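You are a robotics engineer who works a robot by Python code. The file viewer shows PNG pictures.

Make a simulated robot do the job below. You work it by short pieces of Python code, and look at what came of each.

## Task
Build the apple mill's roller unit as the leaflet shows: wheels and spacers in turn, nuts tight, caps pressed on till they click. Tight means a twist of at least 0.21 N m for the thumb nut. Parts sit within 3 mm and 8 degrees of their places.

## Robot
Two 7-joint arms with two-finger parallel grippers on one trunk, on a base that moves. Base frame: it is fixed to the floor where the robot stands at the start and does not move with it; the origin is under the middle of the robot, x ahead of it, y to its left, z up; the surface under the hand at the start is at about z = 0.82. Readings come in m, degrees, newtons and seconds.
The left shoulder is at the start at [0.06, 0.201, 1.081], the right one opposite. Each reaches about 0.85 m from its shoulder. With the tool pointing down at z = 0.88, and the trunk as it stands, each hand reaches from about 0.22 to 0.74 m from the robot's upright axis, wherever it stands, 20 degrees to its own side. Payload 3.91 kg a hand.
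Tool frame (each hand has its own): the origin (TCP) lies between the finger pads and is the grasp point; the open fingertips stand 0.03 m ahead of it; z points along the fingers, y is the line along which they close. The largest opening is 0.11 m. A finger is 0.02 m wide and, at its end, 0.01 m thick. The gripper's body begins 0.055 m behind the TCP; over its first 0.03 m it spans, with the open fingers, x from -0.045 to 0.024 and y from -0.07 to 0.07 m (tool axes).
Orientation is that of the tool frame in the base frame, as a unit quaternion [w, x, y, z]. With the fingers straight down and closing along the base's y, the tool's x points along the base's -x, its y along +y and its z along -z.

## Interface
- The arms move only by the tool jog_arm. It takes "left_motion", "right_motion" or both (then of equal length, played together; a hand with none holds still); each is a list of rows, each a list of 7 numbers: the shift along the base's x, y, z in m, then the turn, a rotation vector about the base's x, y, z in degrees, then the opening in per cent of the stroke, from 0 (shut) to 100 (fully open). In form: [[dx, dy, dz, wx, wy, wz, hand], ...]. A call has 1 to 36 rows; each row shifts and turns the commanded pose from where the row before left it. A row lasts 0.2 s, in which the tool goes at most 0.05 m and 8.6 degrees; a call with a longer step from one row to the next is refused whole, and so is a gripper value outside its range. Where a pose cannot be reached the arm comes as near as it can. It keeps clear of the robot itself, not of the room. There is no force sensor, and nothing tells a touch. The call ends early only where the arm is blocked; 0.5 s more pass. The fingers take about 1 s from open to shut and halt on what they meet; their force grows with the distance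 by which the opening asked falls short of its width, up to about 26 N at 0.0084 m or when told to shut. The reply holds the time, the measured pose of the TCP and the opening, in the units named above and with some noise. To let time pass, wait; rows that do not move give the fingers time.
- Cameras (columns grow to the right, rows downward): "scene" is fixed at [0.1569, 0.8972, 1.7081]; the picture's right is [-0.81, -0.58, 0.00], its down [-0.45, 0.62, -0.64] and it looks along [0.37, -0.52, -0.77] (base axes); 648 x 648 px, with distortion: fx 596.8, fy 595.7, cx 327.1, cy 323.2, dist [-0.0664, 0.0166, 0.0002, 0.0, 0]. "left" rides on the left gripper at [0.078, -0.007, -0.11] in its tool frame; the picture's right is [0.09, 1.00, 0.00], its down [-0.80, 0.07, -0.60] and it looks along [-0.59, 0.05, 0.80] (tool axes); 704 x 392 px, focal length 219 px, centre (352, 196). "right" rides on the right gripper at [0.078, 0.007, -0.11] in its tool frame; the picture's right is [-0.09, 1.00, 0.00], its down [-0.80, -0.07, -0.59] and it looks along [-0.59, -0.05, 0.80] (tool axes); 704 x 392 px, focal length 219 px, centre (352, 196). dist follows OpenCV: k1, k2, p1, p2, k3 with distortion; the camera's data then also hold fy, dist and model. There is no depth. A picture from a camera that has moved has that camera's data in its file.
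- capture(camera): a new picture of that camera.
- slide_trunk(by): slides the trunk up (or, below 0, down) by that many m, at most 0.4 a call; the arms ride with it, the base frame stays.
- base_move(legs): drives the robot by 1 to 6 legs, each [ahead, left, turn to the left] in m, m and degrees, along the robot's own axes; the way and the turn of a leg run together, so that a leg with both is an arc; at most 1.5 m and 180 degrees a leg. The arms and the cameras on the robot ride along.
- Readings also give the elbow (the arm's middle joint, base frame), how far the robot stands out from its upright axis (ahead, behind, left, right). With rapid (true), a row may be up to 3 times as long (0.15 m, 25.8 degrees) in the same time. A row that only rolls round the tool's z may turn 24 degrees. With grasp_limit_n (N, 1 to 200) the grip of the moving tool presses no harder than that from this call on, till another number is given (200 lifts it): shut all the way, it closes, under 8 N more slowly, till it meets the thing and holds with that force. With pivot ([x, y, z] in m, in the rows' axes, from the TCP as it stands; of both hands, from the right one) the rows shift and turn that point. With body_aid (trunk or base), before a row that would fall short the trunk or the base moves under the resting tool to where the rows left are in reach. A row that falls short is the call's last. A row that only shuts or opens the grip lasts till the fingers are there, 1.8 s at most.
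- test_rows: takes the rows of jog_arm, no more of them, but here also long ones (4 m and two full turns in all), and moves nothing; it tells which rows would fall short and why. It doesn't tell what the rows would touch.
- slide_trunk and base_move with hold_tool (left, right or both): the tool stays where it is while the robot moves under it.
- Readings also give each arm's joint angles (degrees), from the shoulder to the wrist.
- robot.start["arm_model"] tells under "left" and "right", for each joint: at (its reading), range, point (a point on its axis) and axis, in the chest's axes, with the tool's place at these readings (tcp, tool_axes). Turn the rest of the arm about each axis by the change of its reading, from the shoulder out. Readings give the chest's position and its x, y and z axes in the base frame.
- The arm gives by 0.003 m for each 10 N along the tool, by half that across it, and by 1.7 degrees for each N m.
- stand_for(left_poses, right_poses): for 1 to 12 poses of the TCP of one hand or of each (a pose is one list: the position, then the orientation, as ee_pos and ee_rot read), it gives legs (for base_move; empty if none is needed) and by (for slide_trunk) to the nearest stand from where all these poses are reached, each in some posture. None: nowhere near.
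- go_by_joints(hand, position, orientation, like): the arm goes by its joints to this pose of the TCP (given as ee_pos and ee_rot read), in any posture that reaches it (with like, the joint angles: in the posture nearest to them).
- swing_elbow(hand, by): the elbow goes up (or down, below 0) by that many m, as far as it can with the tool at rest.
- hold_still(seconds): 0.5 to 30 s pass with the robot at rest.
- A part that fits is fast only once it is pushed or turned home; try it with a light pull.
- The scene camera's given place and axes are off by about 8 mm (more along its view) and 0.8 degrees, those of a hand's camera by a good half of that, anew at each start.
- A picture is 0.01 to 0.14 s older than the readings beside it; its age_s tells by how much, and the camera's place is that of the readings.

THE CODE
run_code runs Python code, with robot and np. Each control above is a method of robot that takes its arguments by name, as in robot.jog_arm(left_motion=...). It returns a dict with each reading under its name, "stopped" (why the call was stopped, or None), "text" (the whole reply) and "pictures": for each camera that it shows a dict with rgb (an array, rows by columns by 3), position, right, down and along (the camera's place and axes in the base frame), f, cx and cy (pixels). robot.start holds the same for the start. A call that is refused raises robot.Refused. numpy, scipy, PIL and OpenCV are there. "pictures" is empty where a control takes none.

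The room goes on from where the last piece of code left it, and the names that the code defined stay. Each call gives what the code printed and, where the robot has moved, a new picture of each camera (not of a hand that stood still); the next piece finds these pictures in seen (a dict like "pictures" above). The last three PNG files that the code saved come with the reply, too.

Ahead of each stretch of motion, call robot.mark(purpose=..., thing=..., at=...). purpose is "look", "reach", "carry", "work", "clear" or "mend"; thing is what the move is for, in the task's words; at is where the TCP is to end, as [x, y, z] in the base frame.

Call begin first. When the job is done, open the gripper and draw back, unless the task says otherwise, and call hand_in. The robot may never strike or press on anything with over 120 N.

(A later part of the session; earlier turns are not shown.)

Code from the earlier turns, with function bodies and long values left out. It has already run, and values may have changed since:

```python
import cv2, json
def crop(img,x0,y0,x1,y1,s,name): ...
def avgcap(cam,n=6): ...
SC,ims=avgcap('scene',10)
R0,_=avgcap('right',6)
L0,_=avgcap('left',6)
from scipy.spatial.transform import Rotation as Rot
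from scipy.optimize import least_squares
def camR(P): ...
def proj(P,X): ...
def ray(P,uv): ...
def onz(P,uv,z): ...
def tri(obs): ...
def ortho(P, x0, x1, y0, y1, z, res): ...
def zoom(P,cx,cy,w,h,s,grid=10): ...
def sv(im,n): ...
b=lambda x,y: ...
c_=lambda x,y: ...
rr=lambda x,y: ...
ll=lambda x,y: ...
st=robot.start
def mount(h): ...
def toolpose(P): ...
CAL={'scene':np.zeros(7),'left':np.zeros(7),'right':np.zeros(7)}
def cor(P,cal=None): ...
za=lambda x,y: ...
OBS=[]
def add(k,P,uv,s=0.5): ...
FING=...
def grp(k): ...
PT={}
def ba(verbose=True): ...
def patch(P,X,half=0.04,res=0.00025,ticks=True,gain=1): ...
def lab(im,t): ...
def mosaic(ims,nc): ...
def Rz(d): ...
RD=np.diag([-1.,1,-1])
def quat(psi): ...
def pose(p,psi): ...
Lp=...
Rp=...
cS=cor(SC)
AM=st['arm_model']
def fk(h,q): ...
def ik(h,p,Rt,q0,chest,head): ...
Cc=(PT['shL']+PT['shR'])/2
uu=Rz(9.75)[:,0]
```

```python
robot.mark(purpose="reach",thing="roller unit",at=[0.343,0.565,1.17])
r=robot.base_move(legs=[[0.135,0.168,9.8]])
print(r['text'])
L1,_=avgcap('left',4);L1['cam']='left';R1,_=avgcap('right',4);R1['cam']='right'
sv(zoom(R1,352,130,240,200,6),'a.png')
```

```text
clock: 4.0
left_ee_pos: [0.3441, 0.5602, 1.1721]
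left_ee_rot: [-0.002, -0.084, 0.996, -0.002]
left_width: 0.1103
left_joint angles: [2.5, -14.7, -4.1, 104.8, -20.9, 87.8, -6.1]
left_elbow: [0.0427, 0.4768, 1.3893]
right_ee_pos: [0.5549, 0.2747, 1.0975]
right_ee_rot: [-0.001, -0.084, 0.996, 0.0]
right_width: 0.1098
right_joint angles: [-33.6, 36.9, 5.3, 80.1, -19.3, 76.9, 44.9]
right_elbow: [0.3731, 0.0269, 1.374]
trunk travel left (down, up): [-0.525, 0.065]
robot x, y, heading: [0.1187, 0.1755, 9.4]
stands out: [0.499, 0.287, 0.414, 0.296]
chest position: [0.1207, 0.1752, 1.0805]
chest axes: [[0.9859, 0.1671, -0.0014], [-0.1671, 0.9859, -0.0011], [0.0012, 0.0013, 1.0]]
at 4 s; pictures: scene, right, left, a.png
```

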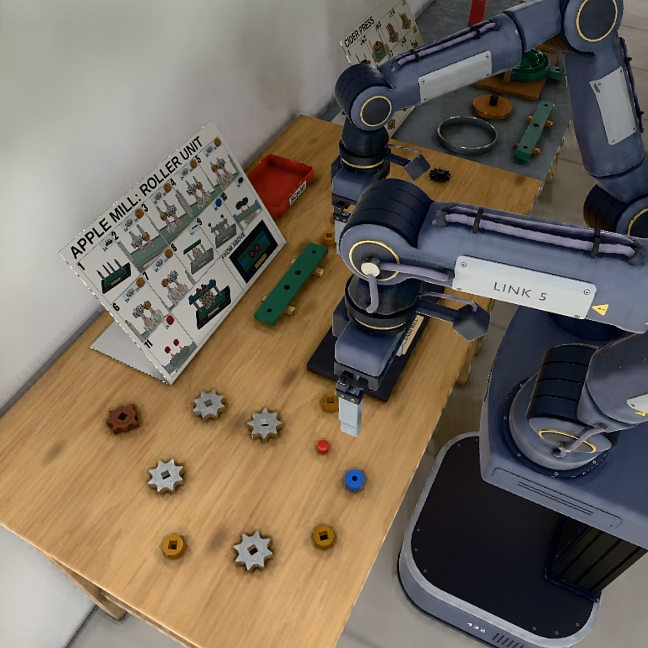

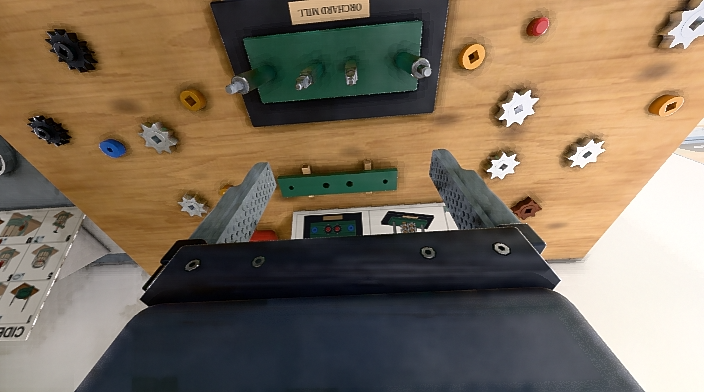

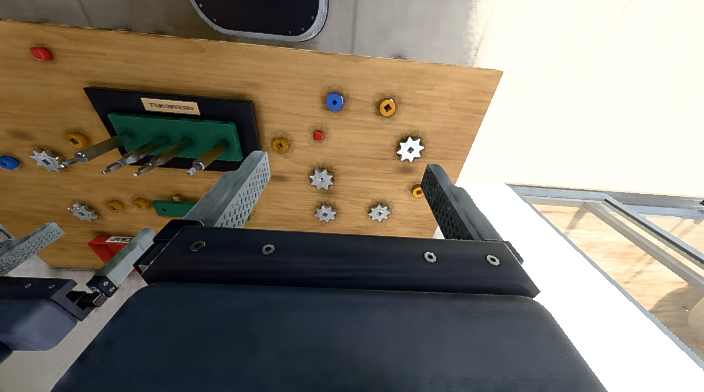

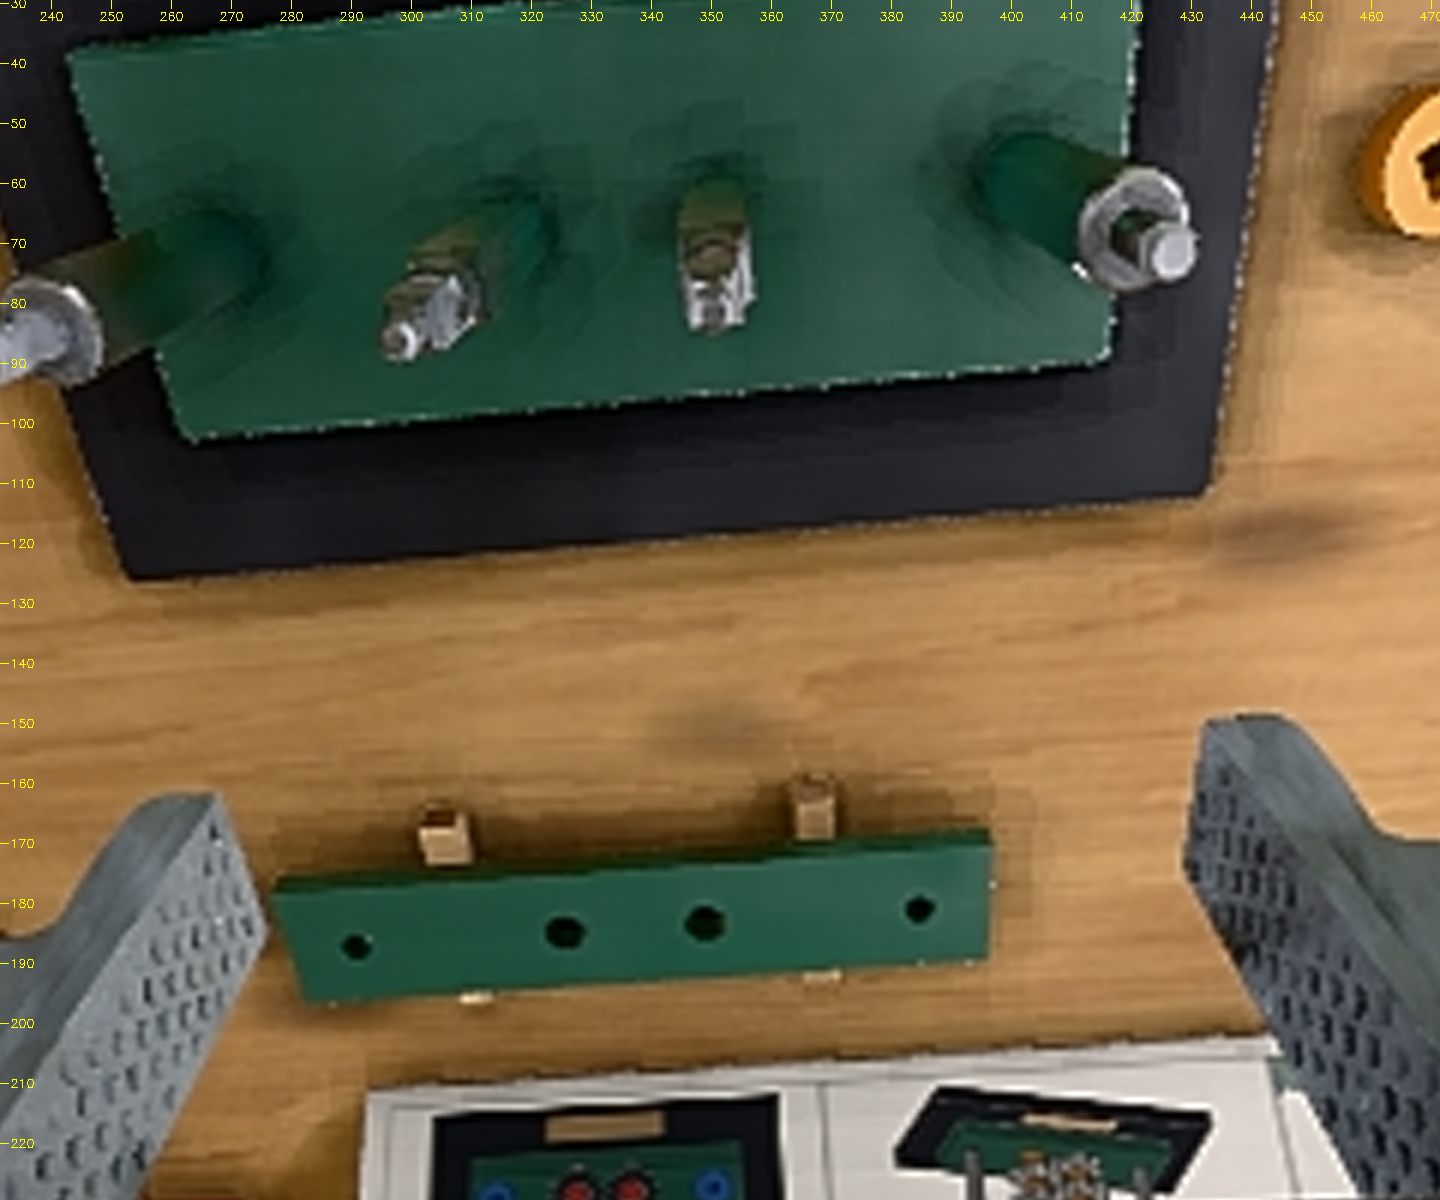

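```python
from scipy.ndimage import map_coordinates, gaussian_filter
from scipy.optimize import minimize
def poly_samples(V,n,m=0.15):
    pts=[];tan=[]
    for i in range(len(V)):
        a,b_=V[i],V[(i+1)%len(V)]
        for t in np.linspace(m,1-m,n): pts.append(a+(b_-a)*t); tan.append((b_-a)/np.linalg.norm(b_-a))
    return np.array(pts),np.array(tan)
def star(ro=0.0300,ri=0.0208,n=8):
    a=np.arange(2*n)*np.pi/n; r=np.where(np.arange(2*n)%2==0,ro,ri); return np.c_[r*np.cos(a),r*np.sin(a)]
def square(s): return np.array([[1,-1],[1,1],[-1,1],[-1,-1]])*s/2
def circ(r,n=40):
    a=np.arange(n)*2*np.pi/n; return np.c_[r*np.cos(a),r*np.sin(a)],np.c_[-np.sin(a),np.cos(a)]
def model(*parts):
    # parts: ((pts,tan),dz)
    return np.vstack([np.c_[p[0],np.full(len(p[0]),dz)] for p,dz in parts]),np.vstack([np.c_[p[1],np.zeros(len(p[1]))] for p,dz in parts])
MOD={'W':model((poly_samples(star(),4,0.2),0),(poly_samples(square(0.0125),6),0)),
     'S':model((circ(0.015,32),0),(poly_samples(square(0.0125),8),0)),
     'nut':model((circ(0.0155,24),0),(circ(0.0043,16),0)),
     'h8':model((circ(0.0047,20),0)),'h12':model((circ(0.0065,20),0))}
def getf(P):
    P=P.get('raw',P)
    if 'sm' not in P: P['sm']=gaussian_filter(np.sqrt(P.get('f32',P['rgb']).astype(np.float32)+4),(0.5,0.5,0))
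    return P['sm']
def samp(f,uv): return np.stack([map_coordinates(f[...,c],[uv[...,1],uv[...,0]],order=1,mode='nearest') for c in range(3)],-1)
def edgescore(Q,M,X,R,d=0.7,keep=None):
    W=M[0]@R.T+X; uv=proj(Q,W); t=proj(Q,W+1e-4*M[1]@R.T)-uv; t/=np.linalg.norm(t,axis=1)[:,None]; n=np.c_[t[:,1],-t[:,0]]
    f=getf(Q); g=np.linalg.norm(samp(f,uv+d*n)-samp(f,uv-d*n),axis=1)
    if keep is not None: g=g[keep]
    return np.mean(np.sqrt(g+0.1))
def fitpart(P,kind,X0,yaw0=None,rng=0.003,fitz=False,keep=None):
    Q=cor(P); M=MOD[kind] if isinstance(kind,str) else kind
    yaws=np.arange(0,90,6.) if yaw0 is None else [yaw0-6,yaw0,yaw0+6]
    c=[]
    g=np.arange(-rng,rng+1e-9,max(rng/3,0.0005))
    for yw in yaws:
        R=Rz(yw)
        for dx in g:
            for dy in g: c.append((edgescore(Q,M,X0+[dx,dy,0],R,1.0,keep),dx,dy,yw))
    c.sort(reverse=True); best=None
    for s,dx,dy,yw in c[:4]:
        x0=np.array([dx*1000,dy*1000,yw/3]+([0] if fitz else []))
        o=minimize(lambda x:-edgescore(Q,M,X0+[x[0]/1000,x[1]/1000,x[3]/1000 if fitz else 0],Rz(x[2]*3),0.7,keep),x0,method='Nelder-Mead',options=dict(xatol=0.01,fatol=1e-5,initial_simplex=np.vstack([x0,x0+0.6*np.eye(len(x0))])))
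        if best is None or o.fun<best.fun: best=o
    x=best.x; return X0+[x[0]/1000,x[1]/1000,x[3]/1000 if fitz else 0],x[2]*3,-best.fun
def showfit(P,kind,X,yaw,half=0.04,res=0.00025,gain=1,t=''):
    im=patch(P,X,half,res,gain=gain).copy(); M=MOD[kind] if isinstance(kind,str) else kind; n=im.shape[0]
    Q=cor(P); W=onz(Q,proj(Q,M[0]@Rz(yaw).T+X),X[2])-X
    for w in W: cv2.circle(im,(int(round(n/2-w[1]/res)),int(round(n/2-w[0]/res))),1,(0,255,0) ,-1)
    return lab(im,t)
YAW={}
def observe(P,ks,rng=0.004,addit=True,s=0.3):
    ims=[]
    for k in ks:
        kind='nut' if k.startswith('nut') else 'h8' if k in('plL','plR') else 'h12' if k in ('plA','plB') else k[0]
        X,yw,sc=fitpart(P,kind,PT[k].copy(),None if kind in 'WS' else 0,rng)
        print(k,np.round((X-PT[k])*1000,1),round(yw%90,1),round(sc,2))
        if addit:
            OBS[:]=[o for o in OBS if not(o[0]==k and o[1] is P)]
            add(k,P,proj(cor(P),X)[0],s); YAW.setdefault(k,[]).append(yw%90)
        ims.append(showfit(P,kind,X,yw,0.035,0.0003,t=k))
    return ims
ims=observe(R1,['W1','W2','W3','W6','S1','S2','S6','nutR','plL','plA','plB','plR'],0.006)
sv(mosaic(ims,6),'a.png')
ims=observe(L1,['W1','W2','W3','W4','W6','S1','S3','nutL'],0.006)
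sv(mosaic(ims,4),'b.png')
sv(mosaic([lab(patch(R1,np.r_[PT[k][:2],z],0.016,0.0001),k+str(z)) for k in('shL','shR') for z in (0.9926,0.982,0.965,0.952)],4),'c.png')
```

```text
W1 [2.1 2.3 0. ] 68.7 2.72
W2 [2.  3.1 0. ] 38.2 2.49
W3 [2.6 3.5 0. ] 66.6 2.52
W6 [0.8 1.7 0. ] 30.6 1.99
S1 [1.5 2.8 0. ] 37.4 2.75
S2 [2.6 5.8 0. ] 35.7 2.39
S6 [1.7 1.5 0. ] 34.4 1.75
nutR [1.7 1.6 0. ] 86.7 1.99
plL [2.9 1.2 0. ] 0.4 2.74
plA [2.8 0.5 0. ] 85.9 2.53
plB [2.7 0.9 0. ] 81.3 2.6
plR [2.8 1.1 0. ] 1.7 2.44
W1 [0.7 0.3 0. ] 69.0 2.07
W2 [1.  1.2 0. ] 38.3 2.07
W3 [0.9 0.4 0. ] 65.9 2.2
W4 [0.9 0.3 0. ] 71.6 2.92
W6 [1.3 1.4 0. ] 30.5 1.98
S1 [1.1 0.3 0. ] 44.0 1.46
S3 [1.2 0.8 0. ] 53.5 2.4
nutL [1.6 1.1 0. ] 89.7 2.08
at 4 s; pictures: a.png, b.png, c.png
```

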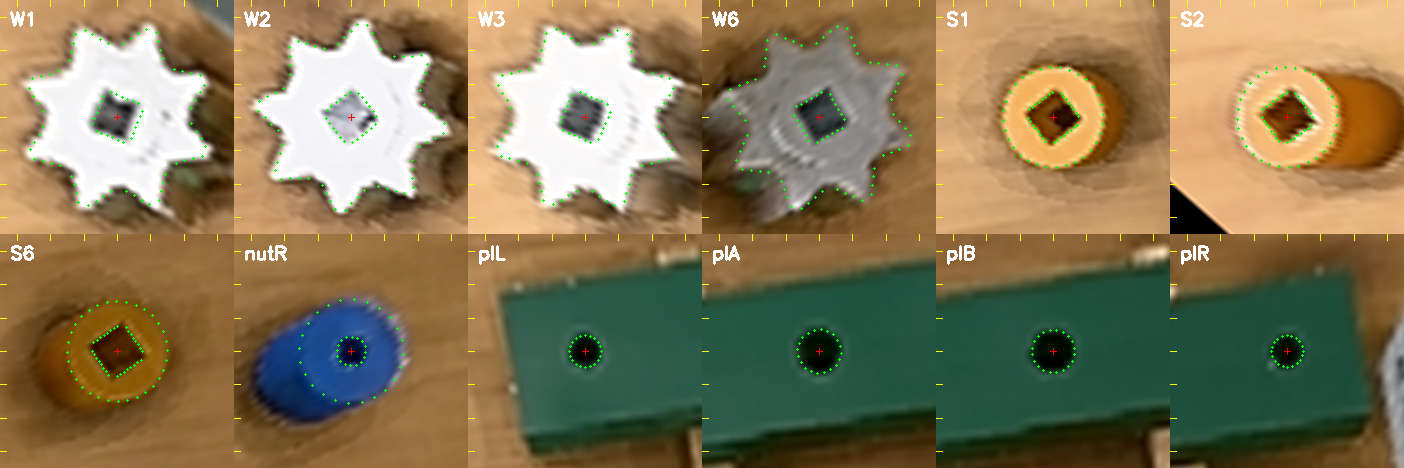

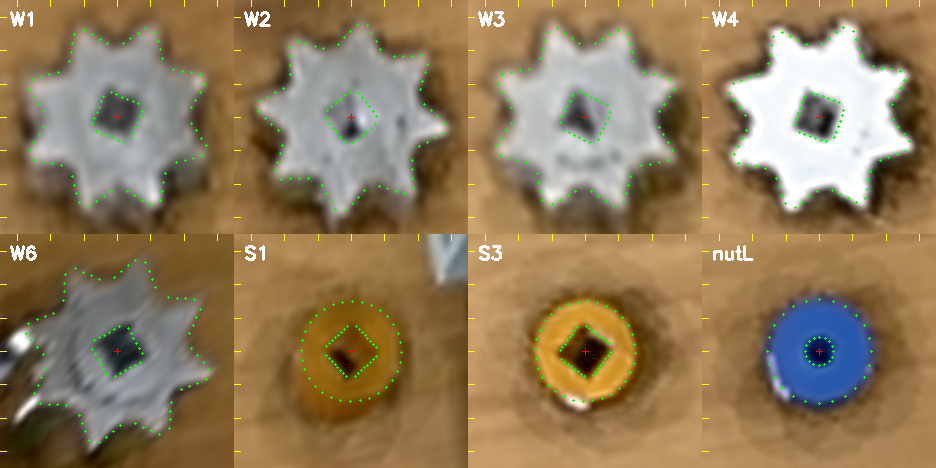

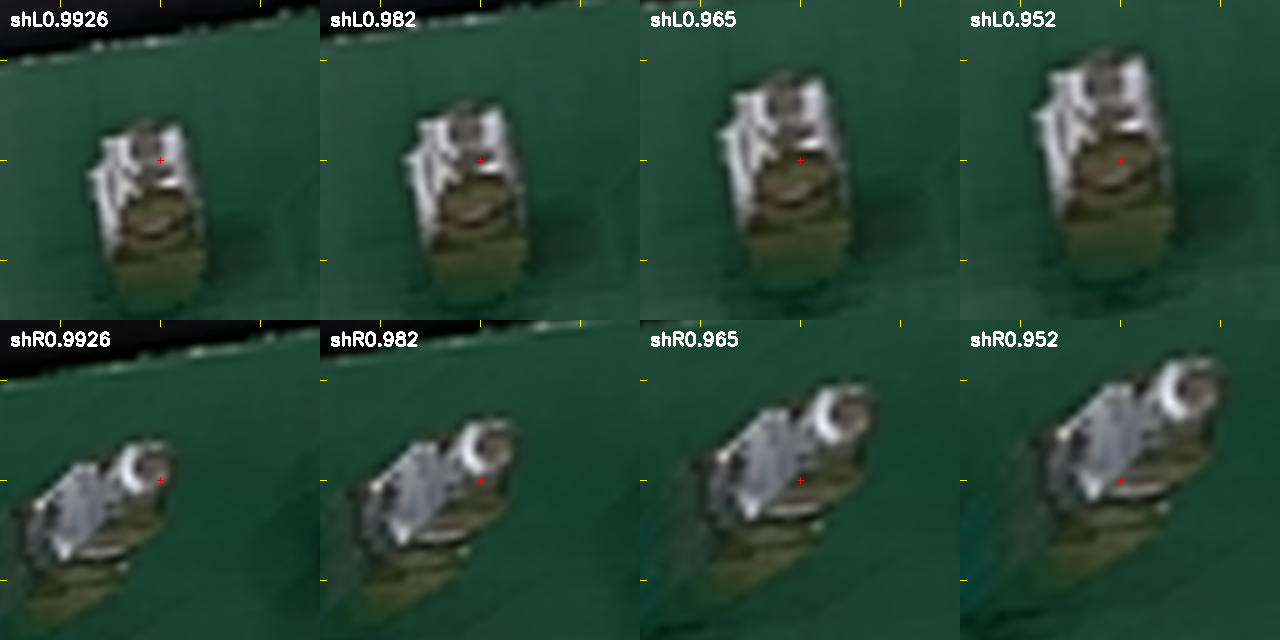

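```python
from scipy.interpolate import BSpline
LAST={'r':r}; GRIP={'left':100.,'right':100.}; VIEW={'left':L1,'right':R1}; LOG=[]
def snap(h,n=3):
    P,_=avgcap(h,n); P['cam']=h
    if h!='scene': VIEW[h]=P; P['w']=LAST['r'][h+'_width']
    return P
def cur(h): return toolpose(VIEW[h])
def psi_of(R): return np.degrees(np.arctan2(-R[0,1],R[1,1]))
def curve(pts,n=400):
    pts=np.array(pts,float); k=min(3,len(pts)-1)
    t=np.r_[np.zeros(k),np.linspace(0,1,len(pts)-k+1),np.ones(k)]
    C=BSpline(t,pts,k)(np.linspace(0,1,n)); s=np.r_[0,np.cumsum(np.linalg.norm(np.diff(C,axis=0),axis=1))]
    return C,s
def prof(n,a=0.3):
    t=(np.arange(n)+.5)/n; v=np.minimum(1,np.minimum(t,1-t)/a); v=np.sin(v*np.pi/2); return np.r_[0,np.cumsum(v)/v.sum()]
def plan(h,pts,psi=None,grip=None,v=0.045,n=None,rot=(0,1),gr=(0,0.7),Rgoal=None):
    p0,R0_=cur(h); C,s=curve([p0]+[np.array(p,float) for p in pts])
    Rg=Rgoal if Rgoal is not None else (R0_ if psi is None else Rz(psi)@RD)
    w=Rot.from_matrix(Rg@R0_.T).as_rotvec(degrees=True)
    m=n or 1
    while True:
        u=prof(m); X=np.c_[[np.interp(u*s[-1],s,C[:,i]) for i in range(3)]].T if s[-1]>1e-7 else np.tile(p0,(m+1,1))
        fr=np.clip((u-rot[0])/(rot[1]-rot[0]),0,1); dX=np.diff(X,axis=0); dW=np.diff(fr)[:,None]*w
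        if np.linalg.norm(dX,axis=1).max()<=v and np.linalg.norm(dW,axis=1).max()<=8.3: break
        m+=1
    g0=GRIP[h]; g1=g0 if grip is None else grip; tt=np.arange(1,m+1)/m
    G=np.where(tt>gr[0],g1,g0)
    return np.c_[dX,dW,G]
def play(left=None,right=None,show=True,**kw):
    rows={h:np.array(m,float) for h,m in (('left',left),('right',right)) if m is not None}
    n=max(len(m) for m in rows.values()); assert n<=36,n
    for h in rows:
        m=rows[h]
        if len(m)<n: rows[h]=np.vstack([m,np.tile(np.r_[np.zeros(6),m[-1,6]],(n-len(m),1))])
    pre={h:cur(h) for h in rows}
    r=robot.jog_arm(**{h+'_motion':np.round(m,6).tolist() for h,m in rows.items()},**kw); LAST['r']=r
    if r['stopped']: print('STOPPED',r['stopped'],r['text'])
    for h,m in rows.items():
        GRIP[h]=m[-1,6]; snap(h); p,R=cur(h); want=pre[h][0]+m[:,:3].sum(0)
        LOG.append((h,r['clock'],want,p,R,np.array(r[h+'_ee_pos']),r[h+'_joint angles']))
        if show: print(h,'n',n,'t',r['clock'],'p',p,'err',np.round((p-want)*1000,1),'psi %.2f'%psi_of(R),'tilt',np.round(np.degrees(R[:2,2]),2),'w',r[h+'_width'],'rd-cam',np.round((r[h+'_ee_pos']-p)*1000,1),'q',r[h+'_joint angles'],'chest z',r['chest position'][2])
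    return r
def hold(h,grip,n=1): return np.tile([0,0,0,0,0,0,grip],(n,1)).astype(float)
pL=np.array([0.551,0.540,0.925]); pR=np.array([0.584,0.023,0.925])
ml=plan('left',[[0.47,0.55,1.12],pL+[0,0,0.08],pL],-6.7,70)
mr=plan('right',[[0.565,0.15,1.10],pR+[0,0,0.16],pR],79.4,47,n=len(ml))
ml=plan('left',[[0.47,0.55,1.12],pL+[0,0,0.08],pL],-6.7,70,n=len(mr))
print(cur('right')[0]+np.cumsum(mr[:,:3],0))
print(robot.test_rows(left_motion=ml.tolist(),right_motion=mr.tolist())['text'])
robot.mark(purpose="reach",thing="wheel and spacer",at=pL.tolist())
r=play(ml,mr)
L2,R2=VIEW['left'],VIEW['right']
```

```text
[[0.5555 0.2657 1.0978]
 [0.5579 0.2389 1.0977]
 [0.5617 0.2009 1.096 ]
 [0.5662 0.1604 1.0907]
 [0.5709 0.1209 1.0802]
 [0.5755 0.0845 1.062 ]
 [0.5795 0.0546 1.0342]
 [0.5823 0.0348 0.9985]
 [0.5836 0.0255 0.9615]
 [0.584  0.0232 0.9347]
 [0.584  0.023  0.925 ]]
every row is in reach
left n 11 t 7.2 p [0.5505 0.5386 0.9259] err [-0.5 -1.4  0.9] psi -6.46 tilt [ 0.15 -0.16] w 0.0771 rd-cam [ 0.5 -0.8  0.1] q [5.6, 34.3, -4.0, 96.0, -23.4, 49.0, -9.6] chest z 1.081
right n 11 t 7.2 p [0.5825 0.0217 0.9219] err [-1.5 -1.3 -3.1] psi 79.46 tilt [-0.35 -0.04] w 0.0513 rd-cam [ 1.5 -1.4 -1.7] q [5.3, 30.4, 5.1, 109.9, -33.2, 44.8, -45.9] chest z 1.081
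at 7 s; pictures: scene, right, left
```

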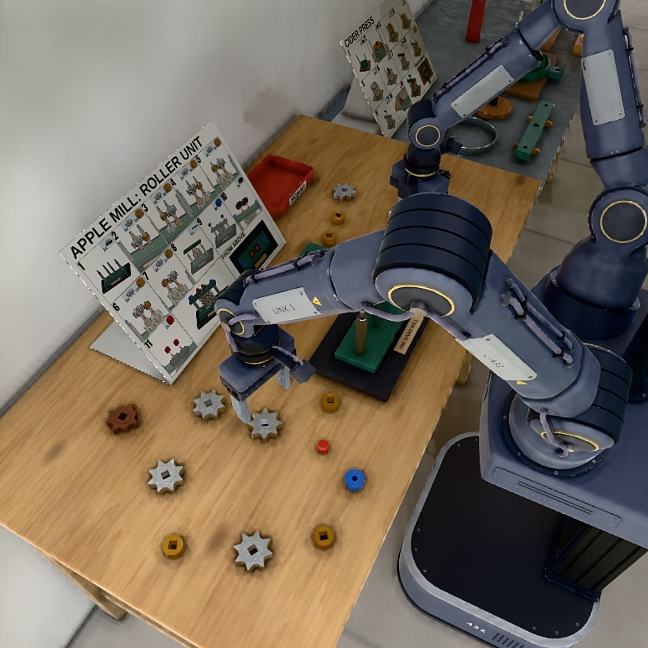

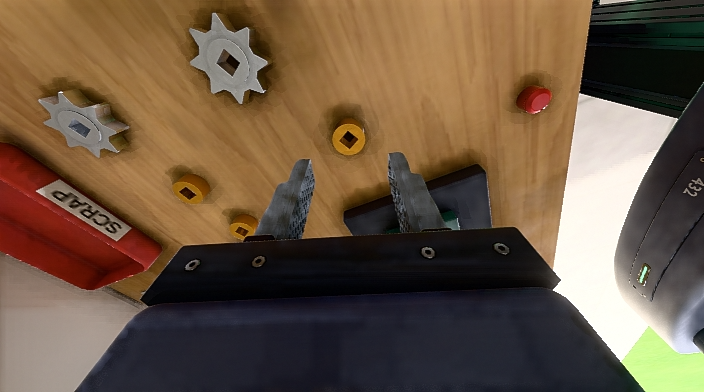

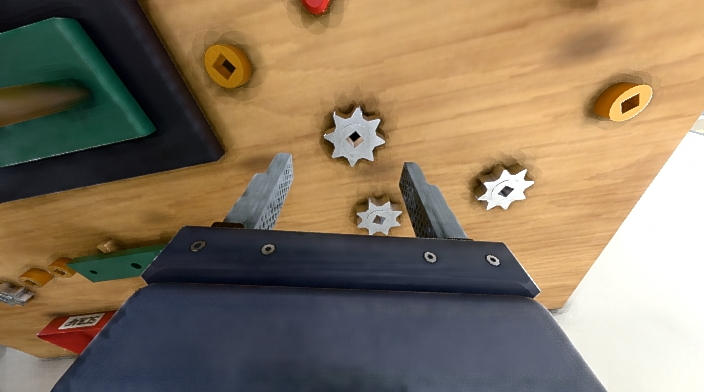

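```python
print(LAST['r']['text'])
ims=observe(L2,['W1','W2','W3','S1','S2'],0.004)+observe(R2,['W5','W6','S4','S5','S6'],0.005)
sv(mosaic(ims,5),'a.png')
sv(np.hstack([zoom(R2,232,60,100,110,7),zoom(L2,354,135,100,110,7)]),'b.png')
sv(np.hstack([zoom(R2,350,140,100,80,7),zoom(L2,228,66,100,80,7)]),'c.png')
```

```text
clock: 7.2
left_ee_pos: [0.551, 0.5378, 0.926]
left_ee_rot: [0.0, 0.056, 0.998, 0.0]
left_width: 0.0771
left_joint angles: [5.6, 34.3, -4.0, 96.0, -23.4, 49.0, -9.6]
left_elbow: [0.3109, 0.5251, 1.336]
right_ee_pos: [0.584, 0.0203, 0.9202]
right_ee_rot: [-0.003, -0.639, 0.769, 0.001]
right_width: 0.0513
right_joint angles: [5.3, 30.4, 5.1, 109.9, -33.2, 44.8, -45.9]
right_elbow: [0.4011, -0.0997, 1.3503]
left joints allow a turn about the tool's z of: [180.0, -240.0]
right joints allow a turn about the tool's z of: [300.0, -140.0]
trunk travel left (down, up): [-0.525, 0.065]
robot x, y, heading: [0.1186, 0.1754, 9.4]
stands out: [0.533, 0.287, 0.377, 0.384]
chest position: [0.1217, 0.1745, 1.081]
chest axes: [[0.986, 0.167, -0.002], [-0.167, 0.986, -0.0001], [0.002, 0.0004, 1.0]]
W1 [0.9 1.5 0. ] 68.7 2.14
W2 [1.3 2.1 0. ] 37.8 2.1
W3 [1.3 1.2 0. ] 66.6 2.46
S1 [1.7 2.  0. ] 40.0 1.55
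S2 [1.9 1.5 0. ] 37.7 2.53
W5 [0.1 0.2 0. ] 22.2 1.56
W6 [-0.2  1.3  0. ] 30.2 2.12
S4 [0.6 1.2 0. ] 34.2 1.98
S5 [1.3 2.1 0. ] 15.2 2.06
S6 [0.3 1.9 0. ] 31.6 2.37
at 7 s; pictures: a.png, b.png, c.png
```

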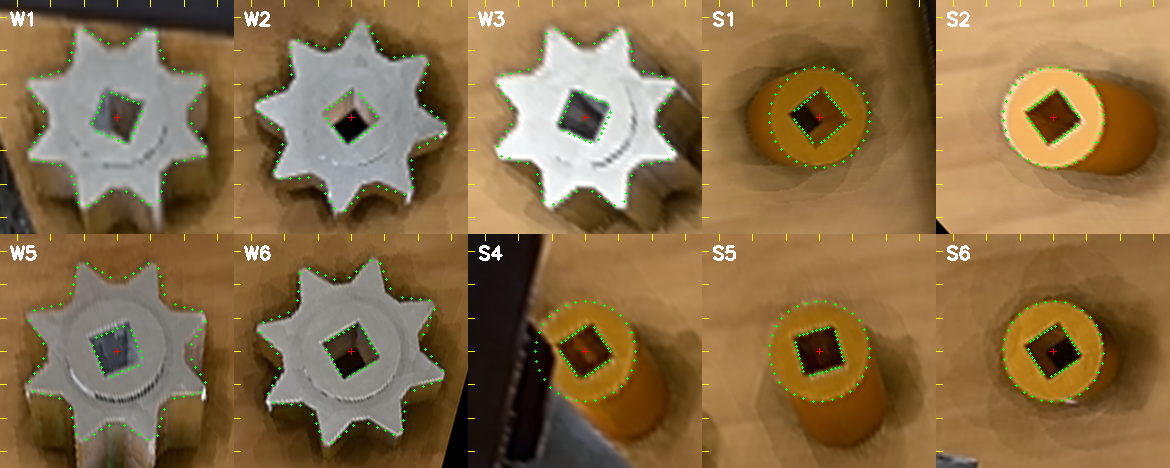

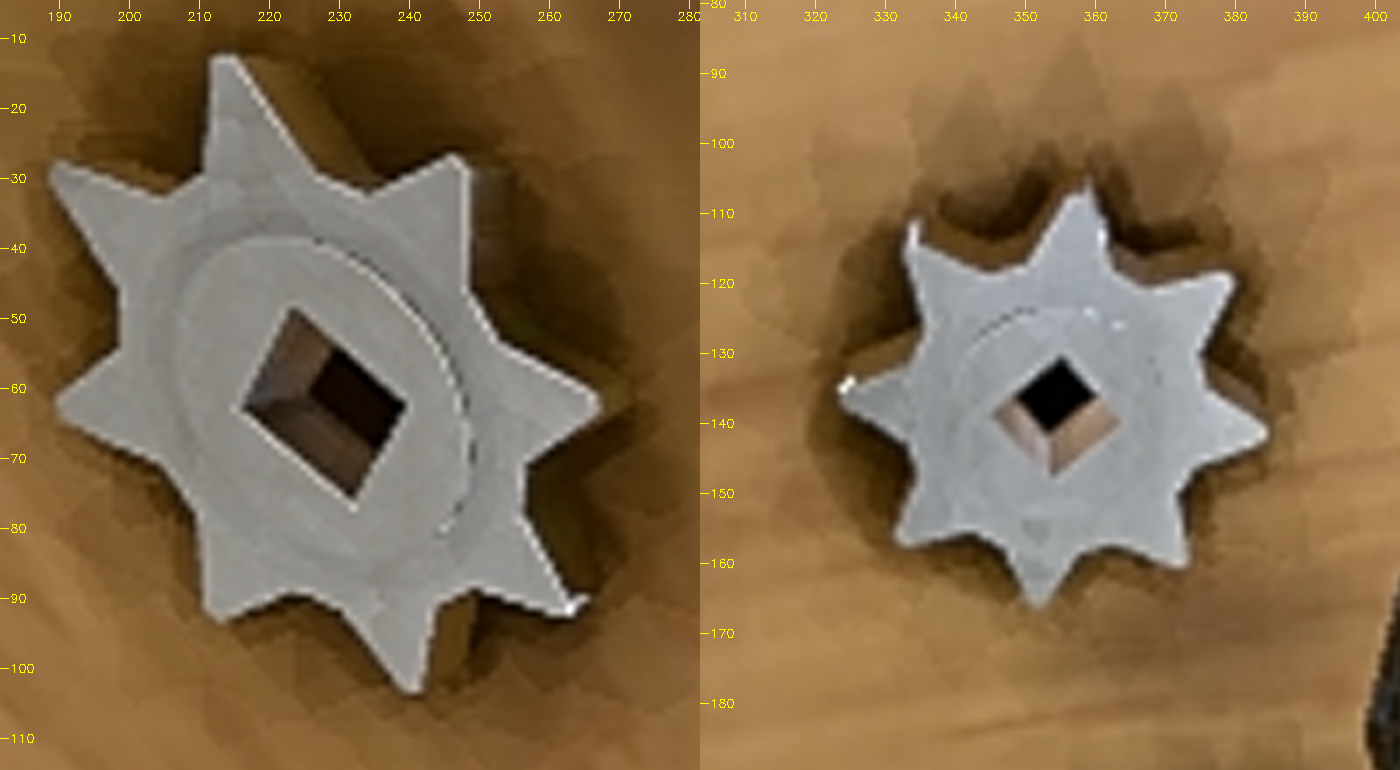

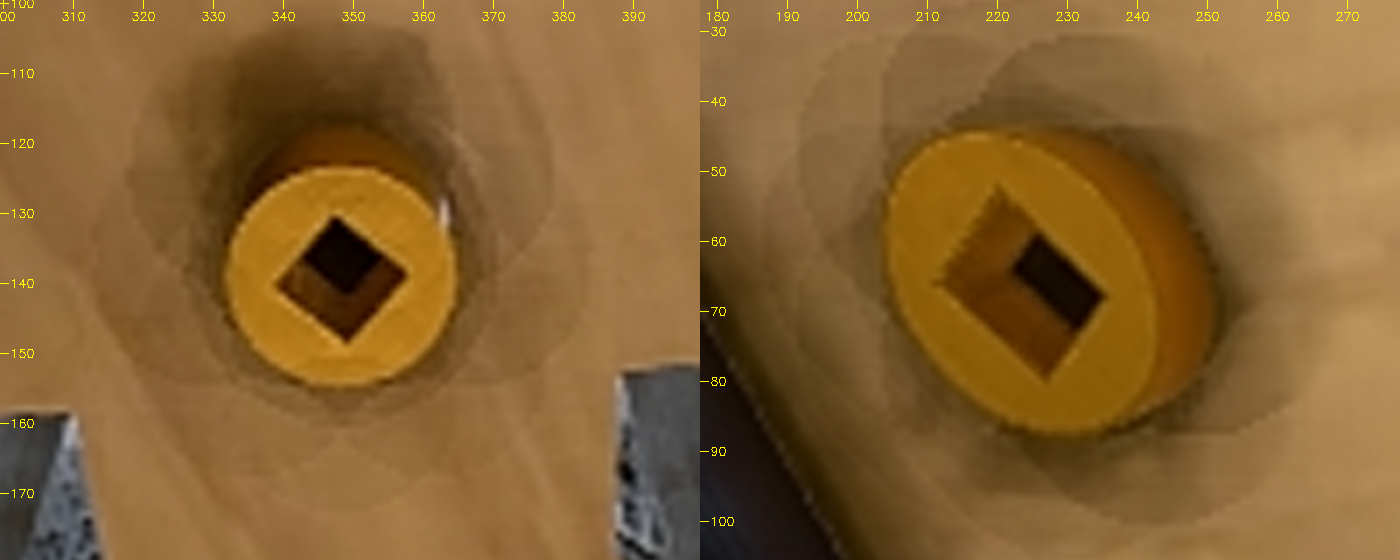

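```python
def toothed(ro,wt,ri,wb,n=8,ns=4):
    pts=[];tan=[]
    for i in range(n):
        R=Rz(i*360/n)[:2,:2]
        for sg in (1,-1):
            a=np.array([np.sqrt(ri**2-wb**2),sg*wb]); b_=np.array([ro,sg*wt])
            for t in np.linspace(0.2,0.8,ns): pts.append(R@(a+(b_-a)*t)); tan.append(R@((b_-a)/np.linalg.norm(b_-a)))
        R=Rz((i+.5)*360/n)[:2,:2]; pts.append(R@[ri,0]); tan.append(R@[0,1.])
    return np.array(pts),np.array(tan)
def wmod(x): return model((toothed(x[0]/1e3,0.0008,x[1]/1e3,x[2]/1e3),-x[3]/1e3),(poly_samples(square(x[4]/1e3),8,0.2),0))
for P,k in ((R2,'W6'),(L2,'W2'),(R2,'W5'),(L2,'W3')):
    X,yw,_=fitpart(P,'W',PT[k].copy(),YAW[k][-1]); Q=cor(P)
    x0=np.array([0,0,yw/3,29.5,20.5,5.5,1.5,12.3])
    o=minimize(lambda x:-edgescore(Q,wmod(x[3:]),X+[x[0]/1e3,x[1]/1e3,0],Rz(x[2]*3)),x0,method='Powell',bounds=[(a-1.5,a+1.5) for a in x0]); print(k,o.x[:2],o.x[2]*3,o.x[3:],o.fun)
def smod(x): return model((circ(x[0]/1e3,32),0),(poly_samples(square(x[1]/1e3),8,0.2),0))
for P,k in ((R2,'S6'),(L2,'S1'),(L2,'S2'),(R2,'S5')):
    X,yw,_=fitpart(P,'S',PT[k].copy(),YAW[k][-1]); Q=cor(P)
    x0=np.array([0,0,yw/3,15,12.3])
    o=minimize(lambda x:-edgescore(Q,smod(x[3:]),X+[x[0]/1e3,x[1]/1e3,0],Rz(x[2]*3)),x0,method='Powell',bounds=[(a-1.,a+1.) for a in x0]); print(k,o.x[:2],o.x[2]*3,o.x[3:],o.fun)
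```

```text
W6 [0.2017 0.0167] 30.57770567830432 [29.2628 20.7038  5.9172  1.0695 12.5228] -2.7890434
W2 [0.5107 0.0689] 38.02062802157926 [30.1263 20.8889  5.7636  1.5742 12.1856] -2.4767873
W5 [0.6396 0.3054] 22.039171209424794 [29.7316 20.5951  5.7709  1.026  12.5595] -1.9045231
W3 [0.4471 0.6409] 66.78169140090964 [29.6826 20.5568  6.0732  1.2236 12.2491] -2.7900712
S6 [-0.0053 -0.0073] 32.597829459267736 [15.0014 12.4776] -2.354292
S1 [-0.0609  0.0964] 37.80704186633621 [14.3987 13.0241] -1.6695209
S2 [-0.009  0.032] 37.2223620309367 [15.1261 12.1165] -2.6104112
S5 [-0.1303 -0.102 ] 15.10189843749827 [14.6766 12.1836] -2.0947227
at 7 s; pictures: none, as the robot has not moved
```

```python
def model(*parts):
    return np.vstack([np.c_[p[0],np.full(len(p[0]),dz)] for p,dz in parts]),np.vstack([np.c_[p[1],np.zeros(len(p[1]))] for p,dz in parts]),np.concatenate([np.full(len(p[0]),i) for i,(p,dz) in enumerate(parts)])
def outward(M):
    n=np.c_[M[1][:,1],-M[1][:,0],np.zeros(len(M[1]))]; return n*np.sign((n*M[0]).sum(1)+1e-12)[:,None]
MOD['W']=model((toothed(0.0297,0.0008,0.0207,0.0059),-0.0012),(poly_samples(square(0.0124),12,0.17),0))
MOD['S']=model((circ(0.015,48),0),(poly_samples(square(0.0124),12,0.17),0))
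MOD['nut']=model((circ(0.0155,32),0),(circ(0.0043,24),0)); MOD['h8']=model((circ(0.0047,20),0)); MOD['h12']=model((circ(0.0065,20),0))
def edges(Q,W,T,w=1.6):
    uv=proj(Q,W); t=proj(Q,W+1e-4*T)-uv; t/=np.linalg.norm(t,axis=1)[:,None]; n=np.c_[t[:,1],-t[:,0]]
    s=np.arange(-w-0.6,w+0.61,0.1); f=getf(Q)
    pr=sum(samp(f,uv[:,None]+s[None,:,None]*n[:,None]+k*t[:,None]) for k in(-0.5,0,0.5))/3
    g=np.linalg.norm(pr[:,12:]-pr[:,:-12],axis=2); sc=s[6:-6]
    j=np.argmax(g*np.exp(-(sc/(1.5*w))**2),1); gm=g[np.arange(len(g)),j]
    wt=np.clip(g-0.6*gm[:,None],0,None)*(np.abs(sc[None]-sc[j][:,None])<1.2); off=(wt*sc).sum(1)/(wt.sum(1)+1e-9)
    ok=(j>0)&(j<len(sc)-1)
    return uv+off[:,None]*n,n,np.minimum(gm/2.0,1)*ok
def refine(P,kind,X,yaw,keep=None,fitz=False,R0=np.eye(3),tilt=False):
    Q=cor(P); M=MOD[kind] if isinstance(kind,str) else kind; O=outward(M); ng=M[2].max()+1
    x=np.zeros(6+ng); keep=np.ones(len(O),bool) if keep is None else keep
    def W(x):
        R=R0@Rot.from_rotvec(np.radians([x[4],x[5],0])).as_matrix()@Rz(yaw+x[3]); return (M[0]+O*x[6:][M[2]][:,None]/1e3)@R.T+X+R0@x[:3]/1e3,M[1]@R.T
    for it in range(4):
        e,n,wt=edges(Q,*W(x),w=1.6 if it<2 else 1.2); wt=wt*keep
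        f=lambda x:np.r_[wt*((proj(Q,W(x)[0])-e)*n).sum(1)/0.25,x[6:]/(0.05 if fitz else 0.3),x[2]/(5 if fitz else 1e-3),x[3]/30,x[4:6]/(10 if tilt else 1e-3)]
        s=least_squares(f,x,loss='cauchy'); x=s.x
    rr_=s.fun[:len(O)][wt>0.2]
    return X+R0@x[:3]/1e3,yaw+x[3],dict(med=round(float(np.median(np.abs(rr_))*0.25),3),n=int(len(rr_)),size=np.round(x[6:],2),tilt=np.round(x[4:6],1))
def kindof(k): return 'nut' if k.startswith('nut') else 'h8' if k in('plL','plR') else 'h12' if k in ('plA','plB') else k[0]
YAW0={k:np.median(v) for k,v in YAW.items()}; YAW={}
def observe(P,ks,rng=0.003,addit=True,s=0.2,pr=True):
    ims=[]
    for k in ks:
        kind=kindof(k)
        X,yw,sc=fitpart(P,kind,PT[k].copy(),YAW0.get(k,None if kind in 'WS' else 0),rng)
        X,yw,inf=refine(P,kind,X,yw)
        if pr: print(k,np.round((X-PT[k])*1000,1),round(yw%90,1),inf)
        if addit:
            OBS[:]=[o for o in OBS if not(o[0]==k and o[1] is P)]
            add(k,P,proj(cor(P),X)[0],s); YAW.setdefault(k,[]).append(round(yw%90,1))
        LAST[k]=(X,yw)
        ims.append(showfit(P,kind,X,yw,0.035,0.0003,t=k))
    return ims
YAW0['S1']=38;YAW0['S6']=32.5
for P,ks in ((SC,['W1','W2','W3','W4','S1','S2','S3','W5','W6','S4','S5','nutL','plL','plA','plB','plR']),(R0,['S1','W1','W6','S6','nutR']),(L0,['S1','W2','W4','S2','S3','nutL']),
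  (R1,['W1','W2','W3','W6','S1','S2','S6','nutR','plL','plA','plB','plR']),(L1,['W1','W2','W3','W4','W6','S1','S3','nutL']),(L2,['W1','W2','W3','S1','S2']),(R2,['W5','W6','S5','S6'])):
    observe(P,ks,0.004,pr=False)
OBS[:]=[o for o in OBS if not(o[0]=='S4' and o[1] is R2) and o[0]!='G2']
print(YAW)
SLK={}
def cor(P,cal=None,slk=None):
    P=P.get('raw',P)
    e=(cal or CAL)[P['cam']]; R=camR(P); Q=dict(P); Q['raw']=P
    Q['position']=P['position']+R@e[:3]; R2=R@Rot.from_rotvec(e[3:6]).as_matrix()
    if slk is not None: Q['position']=Q['position']+slk[:3]; R2=Rot.from_rotvec(slk[3:]).as_matrix()@R2
    Q['right'],Q['down'],Q['along']=R2.T
    Q['f']=P['f']*(1+e[6])
    if 'fy' in P: Q['fy']=P['fy']*(1+e[6])
    return Q
def ba(verbose=1,sp=0.0007,sr=0.0012):
    names=sorted({o[0] for o in OBS}); groups=sorted({grp(k) for k in names if grp(k)})
    views={}
    for i,(k,P,uv,s) in enumerate(OBS): views.setdefault(id(P),(P,[]))[1].append(i)
    hv=[k for k,(P,ii) in views.items() if P['cam']!='scene']
    x0=[np.concatenate([CAL[c] for c in ('scene','left','right')]),np.array([0.01,0,0.03])]
    for k in names:
        if k not in PT:
            o=[(cor(P),uv) for kk,P,uv,s in OBS if kk==k]
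            PT[k]=tri(o)[0] if len(o)>1 else onz(o[0][0],o[0][1],0.84)[0]
        x0.append(PT[k])
    x0.append([np.mean([PT[k][2] for k in names if grp(k)==g]) for g in groups])
    x0+= [SLK.get(k,np.zeros(6)) for k in hv]; x0=np.concatenate(x0)
    idx={k:i for i,k in enumerate(names)}; a=24+3*len(names); b2=a+len(groups)
    UV=np.array([o[2] for o in OBS]); SG=np.array([o[3] for o in OBS])[:,None]; IX=np.array([idx[o[0]] for o in OBS])
    TP=[toolpose(f[1]) for f in FING]
    def res(x,det=False):
        cal={'scene':x[:7],'left':x[7:14],'right':x[14:21]}; fg=x[21:24]
        X=x[24:a].reshape(-1,3); Z=dict(zip(groups,x[a:b2])); sl=dict(zip(hv,x[b2:].reshape(-1,6)))
        E=np.zeros((len(OBS),2))
        for k,(P,ii) in views.items(): E[ii]=proj(cor(P,cal,sl.get(k)),X[IX[ii]])-UV[ii]
        r=[(E/SG).ravel()]; EF=[]; cc={}
        for (h,P,(sx,sy),w,uv),(p,R) in zip(FING,TP):
            if id(P) not in cc: cc[id(P)]=cor(P,cal)
            EF.append(proj(cc[id(P)],p+R@np.array([sx*fg[0],sy*(w/2+fg[1]),fg[2]]))[0]-uv)
        r.append(np.array(EF).ravel()/0.5)
        r.append((fg-[0.01,0,0.03])/[0.001,0.0007,0.001])
        r.append(x[:7]/[.006,.006,.012,.01,.01,.01,.002])
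        for c in (x[7:14],x[14:21]): r.append(c/[.003,.003,.005,.006,.006,.006,.002])
        r.append(np.array([(X[idx[k],2]-Z[grp(k)])/0.0002 for k in names if grp(k)]))
        r.append((x[b2:].reshape(-1,6)/[sp,sp,sp,sr,sr,sr]).ravel())
        if det: return cal,fg,X,Z,E,np.array(EF),sl
        return np.concatenate(r)
    s=least_squares(res,x0,loss='soft_l1',f_scale=1.5,x_scale='jac',max_nfev=25)
    cal,fg,X,Z,E,EF,sl=res(s.x,True); CAL.update(cal); SLK.update(sl)
    for k in names: PT[k]=X[idx[k]]
    C=np.linalg.inv(s.jac.T@s.jac); sd=np.sqrt(np.diag(C))
    if verbose:
        for i,c in enumerate(cal): print(c,np.round(cal[c][:3]*1000,2),np.round(np.degrees(cal[c][3:6]),2),round(cal[c][6],4),'sd',np.round(sd[7*i:7*i+3]*1000,1))
        print('finger',fg); print({k:round(float(v),4) for k,v in Z.items()}); print('med',np.median(np.abs(E)),'cost',s.cost)
        for k in hv[-8:]: print(views[k][0]['cam'],len(views[k][1]),np.round(sl[k][:3]*1000,2),np.round(np.degrees(sl[k][3:]),2),np.round(np.abs(E[views[k][1]]).mean(),2))
    if verbose>1:
        for k in names: print(k,PT[k],np.round(sd[24+3*idx[k]:27+3*idx[k]]*1000,1),np.round(np.array([E[i] for i,o in enumerate(OBS) if o[0]==k]).ravel(),1))
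import time; t0=time.time(); ba(2); print(time.time()-t0)
```

```text
{'W1': [np.float64(68.8), np.float64(68.5), np.float64(68.6), np.float64(68.7), np.float64(68.7)], 'W2': [np.float64(38.3), np.float64(37.9), np.float64(38.1), np.float64(38.4), np.float64(38.2)], 'W3': [np.float64(66.8), np.float64(66.7), np.float64(66.2), np.float64(66.7)], 'W4': [np.float64(71.5), np.float64(71.7), np.float64(71.6)], 'S1': [np.float64(39.4), np.float64(38.1), np.float64(36.7), np.float64(38.8), np.float64(37.7), np.float64(39.7)], 'S2': [np.float64(34.9), np.float64(29.8), np.float64(35.6), np.float64(36.2)], 'S3': [np.float64(50.5), np.float64(50.9), np.float64(51.5)], 'W5': [np.float64(22.7), np.float64(22.0)], 'W6': [np.float64(30.9), np.float64(30.6), np.float64(30.6), np.float64(30.6), np.float64(30.5)], 'S4': [np.float64(35.7)], 'S5': [np.float64(12.9), np.float64(16.2)], 'nutL': [np.float64(84.1), np.float64(89.0), np.float64(6.8)], 'plL': [np.float64(57.1), np.float64(89.0)], 'plA': [np.float64(79.7), np.float64(87.9)], 'plB': [np.float64(80.6), np.float64(82.9)], 'plR': [np.float64(11.5), np.float64(3.7)], 'S6': [np.float64(35.6), np.float64(35.8), np.float64(35.1)], 'nutR': [np.float64(78.8), np.float64(87.1)]}
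scene [-0.18 -1.38  2.19] [ 0.36 -0.53 -0.4 ] 0.0003 sd [2.3 2.  3.1]
left [1.96 0.01 0.03] [0.3  0.4  0.43] 0.0008 sd [0.3 0.7 1.7]
right [ 0.93 -0.49  4.03] [-0.1   0.26 -0.33] -0.0 sd [0.3 0.7 1.7]
finger [0.0095 0.001  0.0299]
{'zG': 0.8352, 'zW': 0.8368, 'zcap': 0.835, 'zg': 0.8547, 'zk': 0.8381, 'znut': 0.8384, 'zpl': 0.8466, 'zpost': 0.9784, 'zsh': 0.9928}
med 0.058332932043583696 cost 29.895471011576774
right 22 [0.18 0.24 0.46] [ 0.05 -0.03 -0.01] 0.21
left 15 [ 0.31  0.47 -0.08] [ 0.04 -0.02  0.  ] 0.26
right 12 [-0.44 -0.36 -0.57] [-0.07  0.03  0.03] 0.04
left 8 [-0.19  0.59  0.15] [ 0.01 -0.01 -0.01] 0.05
left 5 [-0.25 -0.7   0.21] [-0.01  0.03 -0.01] 0.05
right 4 [ 0.37 -0.25 -0.2 ] [-0.01 -0.   -0.01] 0.01
G1 [ 0.5346 -0.1315  0.8352] [2.1 2.5 4.1] [-0.1 -0.2  0.6  0.8 -0.  -0.4]
S1 [0.489  0.4423 0.8367] [0.8 0.5 1.5] [ 0.   0.1 -0.  -0.1  0.1  0.  -0.  -0.   0.1  0.1 -0.1  0.1]
S2 [0.5263 0.7833 0.8368] [1.1 1.  1.5] [ 0.1  0.  -0.1  0.  -0.  -0.   0.1  0.1]
S3 [0.3569 0.6395 0.8368] [1.  0.8 1.6] [-0.   0.1  0.  -0.  -0.1  0. ]
S4 [0.7425 0.1008 0.8368] [1.  0.8 1.6] [-0.   0.1  0.   0. ]
S5 [0.7663 0.0341 0.8368] [1.  0.8 1.6] [-0.  0. -0. -0.]
S6 [0.5846 0.0223 0.8368] [0.7 0.6 1.5] [-0.1  0.1  0.1 -0.1 -0.   0.  -0.  -0. ]
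W1 [0.6544 0.5712 0.8368] [1.  0.7 1.6] [-0.1  0.   0.  -0.1  0.   0.  -0.   0.1  0.1 -0.   0.  -0.1]
W2 [0.5514 0.5436 0.8367] [0.9 0.6 1.6] [ 0.6  0.4 -0.  -0.1 -0.   0.  -0.1  0.  -0.  -0.   0.  -0.1]
W3 [0.6164 0.7104 0.8368] [1.1 0.9 1.6] [-0.   0.   0.1 -0.  -0.   0.1 -0.1 -0. ]
W4 [0.4272 0.7179 0.8368] [1.1 0.9 1.6] [ 0.  0. -0.  0.  0. -0.]
W5 [ 0.8094 -0.0503  0.8368] [1.1 0.9 1.6] [ 0.  -0.1  0.   0. ]
W6 [ 0.6553 -0.0594  0.8368] [0.8 0.8 1.6] [-0.   0.   0.   0.   0.  -0.  -0.1 -0.   0.  -0. ]
capL [0.4471 0.5184 0.8351] [1.1 1.  1.7] [ 0.6  0.2 -0.1  0.4  0.6  0. ]
capR [0.4226 0.033  0.835 ] [0.9 0.9 1.7] [ 0.1 -0.1  0.2 -0.3 -0.1 -0.7]
gFL [0.5338 0.3683 0.8548] [1.1 1.  1.7] [-0.4  0.2 -0.7 -0.2  0.4 -0.5]
gNL [0.4571 0.3548 0.8547] [1.  0.9 1.7] [ 0.1 -0.3  0.5 -0.1 -0.6  0.6]
gNR [0.4922 0.1283 0.8547] [1.7 1.  1.8] [1.3 0.6 0.1 1.1]
kFL [0.5672 0.4073 0.8381] [1.5 1.3 1.7] [-0.4 -0.3 -0.4  0.3 -0.1 -0.1]
kFR [0.6154 0.1143 0.8381] [1.6 1.4 1.7] [-0.1 -0.1 -0.1  0. ]
kNL [0.4127 0.3814 0.8381] [1.  0.9 1.7] [-0.  -0.2 -0.2 -0.7  0.4  1.6]
kNR [0.4616 0.0878 0.8381] [1.2 1.  1.7] [0.6 0.2 0.1 0.4]
nutL [0.3718 0.5381 0.8384] [0.9 0.6 1.7] [-0.1 -0.1  0.  -0.1  0.  -0.1]
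nutR [ 0.682  -0.1496  0.8384] [1.  1.1 1.7] [-0.2  0.3 -0.   0.  -0.  -0. ]
plA [0.7117 0.284  0.8465] [0.9 0.6 1.7] [ 0.1 -0.1  0.1  0. ]
plB [0.7193 0.2387 0.8466] [0.9 0.6 1.7] [0.  0.  0.  0.1]
plL [0.7    0.3521 0.8466] [0.9 0.6 1.7] [-0.6  0.3  0.   0.1  0.1 -0. ]
plR [0.7308 0.1706 0.8466] [0.9 0.7 1.7] [-0.   0.2 -0.  -0.   0.  -0.1]
postL [0.4993 0.3389 0.9784] [1.  0.8 1.7] [ 0.2  0.5  0.   0.2 -0.2  0.2]
postR [0.5307 0.1562 0.9784] [1.4 1.6 1.7] [0. 0.]
shL [0.5113 0.2712 0.9927] [1.  0.9 1.7] [ 0.1 -0.2  0.1  0. ]
shR [0.5189 0.2258 0.9928] [1.  0.8 1.7] [-0.3 -0.  -0.1 -0.2]
8.357398271560669
at 7 s; pictures: none, as the robot has not moved
```

```python
def fingpred(P,w,fg=(0.0095,0.001,0.0299)):
    p,R=toolpose(P); return {(sx,sy):proj(cor(P),p+R@np.array([sx*fg[0],sy*(w/2+fg[1]),fg[2]]))[0] for sx in(1,-1) for sy in (-1,1)}
def zoomm(P,cx,cy,w,h,s,marks=(),grid=10,gain=1):
    im=zoom(P,cx,cy,w,h,s,grid); x0=int(cx-w/2);y0=int(cy-h/2)
    if gain!=1: im=np.clip(im.astype(float)*gain,0,255).astype(np.uint8)
    for u,v in marks: cv2.circle(im,(int(round((u-x0+.5)*s-.5)),int(round((v-y0+.5)*s-.5))),2,(255,0,255),-1)
    return im
fl=fingpred(L2,0.0771); fr=fingpred(R2,0.0513); print(fl,fr)
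sv(np.vstack([zoomm(L2,345,170,150,50,10,fl.values()),zoomm(R2,350,170,150,50,10,fr.values())]),'a.png')
for P,k in ((L2,'S2'),(L2,'S1'),(R2,'S5'),(R2,'S6'),(R1,'S2'),(R0,'S1')):
    X,yw,_=refine(P,'S',PT[k].copy(),YAW0.get(k,35)); Q=cor(P); d=Q['position']-X; d[2]=0; d/=np.linalg.norm(d)
    M=model((circ(0.015,72),0)); keep=(M[0]@d)>0.008
    hs=np.arange(0.010,0.022,0.0002); sc=[edgescore(Q,M,X-[0,0,h],np.eye(3),0.5,keep) for h in hs]; print(k,hs[np.argmax(sc)])
```

```text
{(1, -1): array([291.3174, 153.3095]), (1, 1): array([404.0993, 161.5918]), (-1, -1): array([293.2911, 176.9394]), (-1, 1): array([398.4953, 184.016 ])} {(1, -1): array([309.9965, 158.4357]), (1, 1): array([387.9593, 152.7183]), (-1, -1): array([314.9739, 181.687 ]), (-1, 1): array([387.5046, 176.7415])}
S2 0.016000000000000014
S1 0.020000000000000025
S5 0.015600000000000015
S6 0.01640000000000002
S2 0.016200000000000016
S1 0.015800000000000015
at 7 s; pictures: a.png
```

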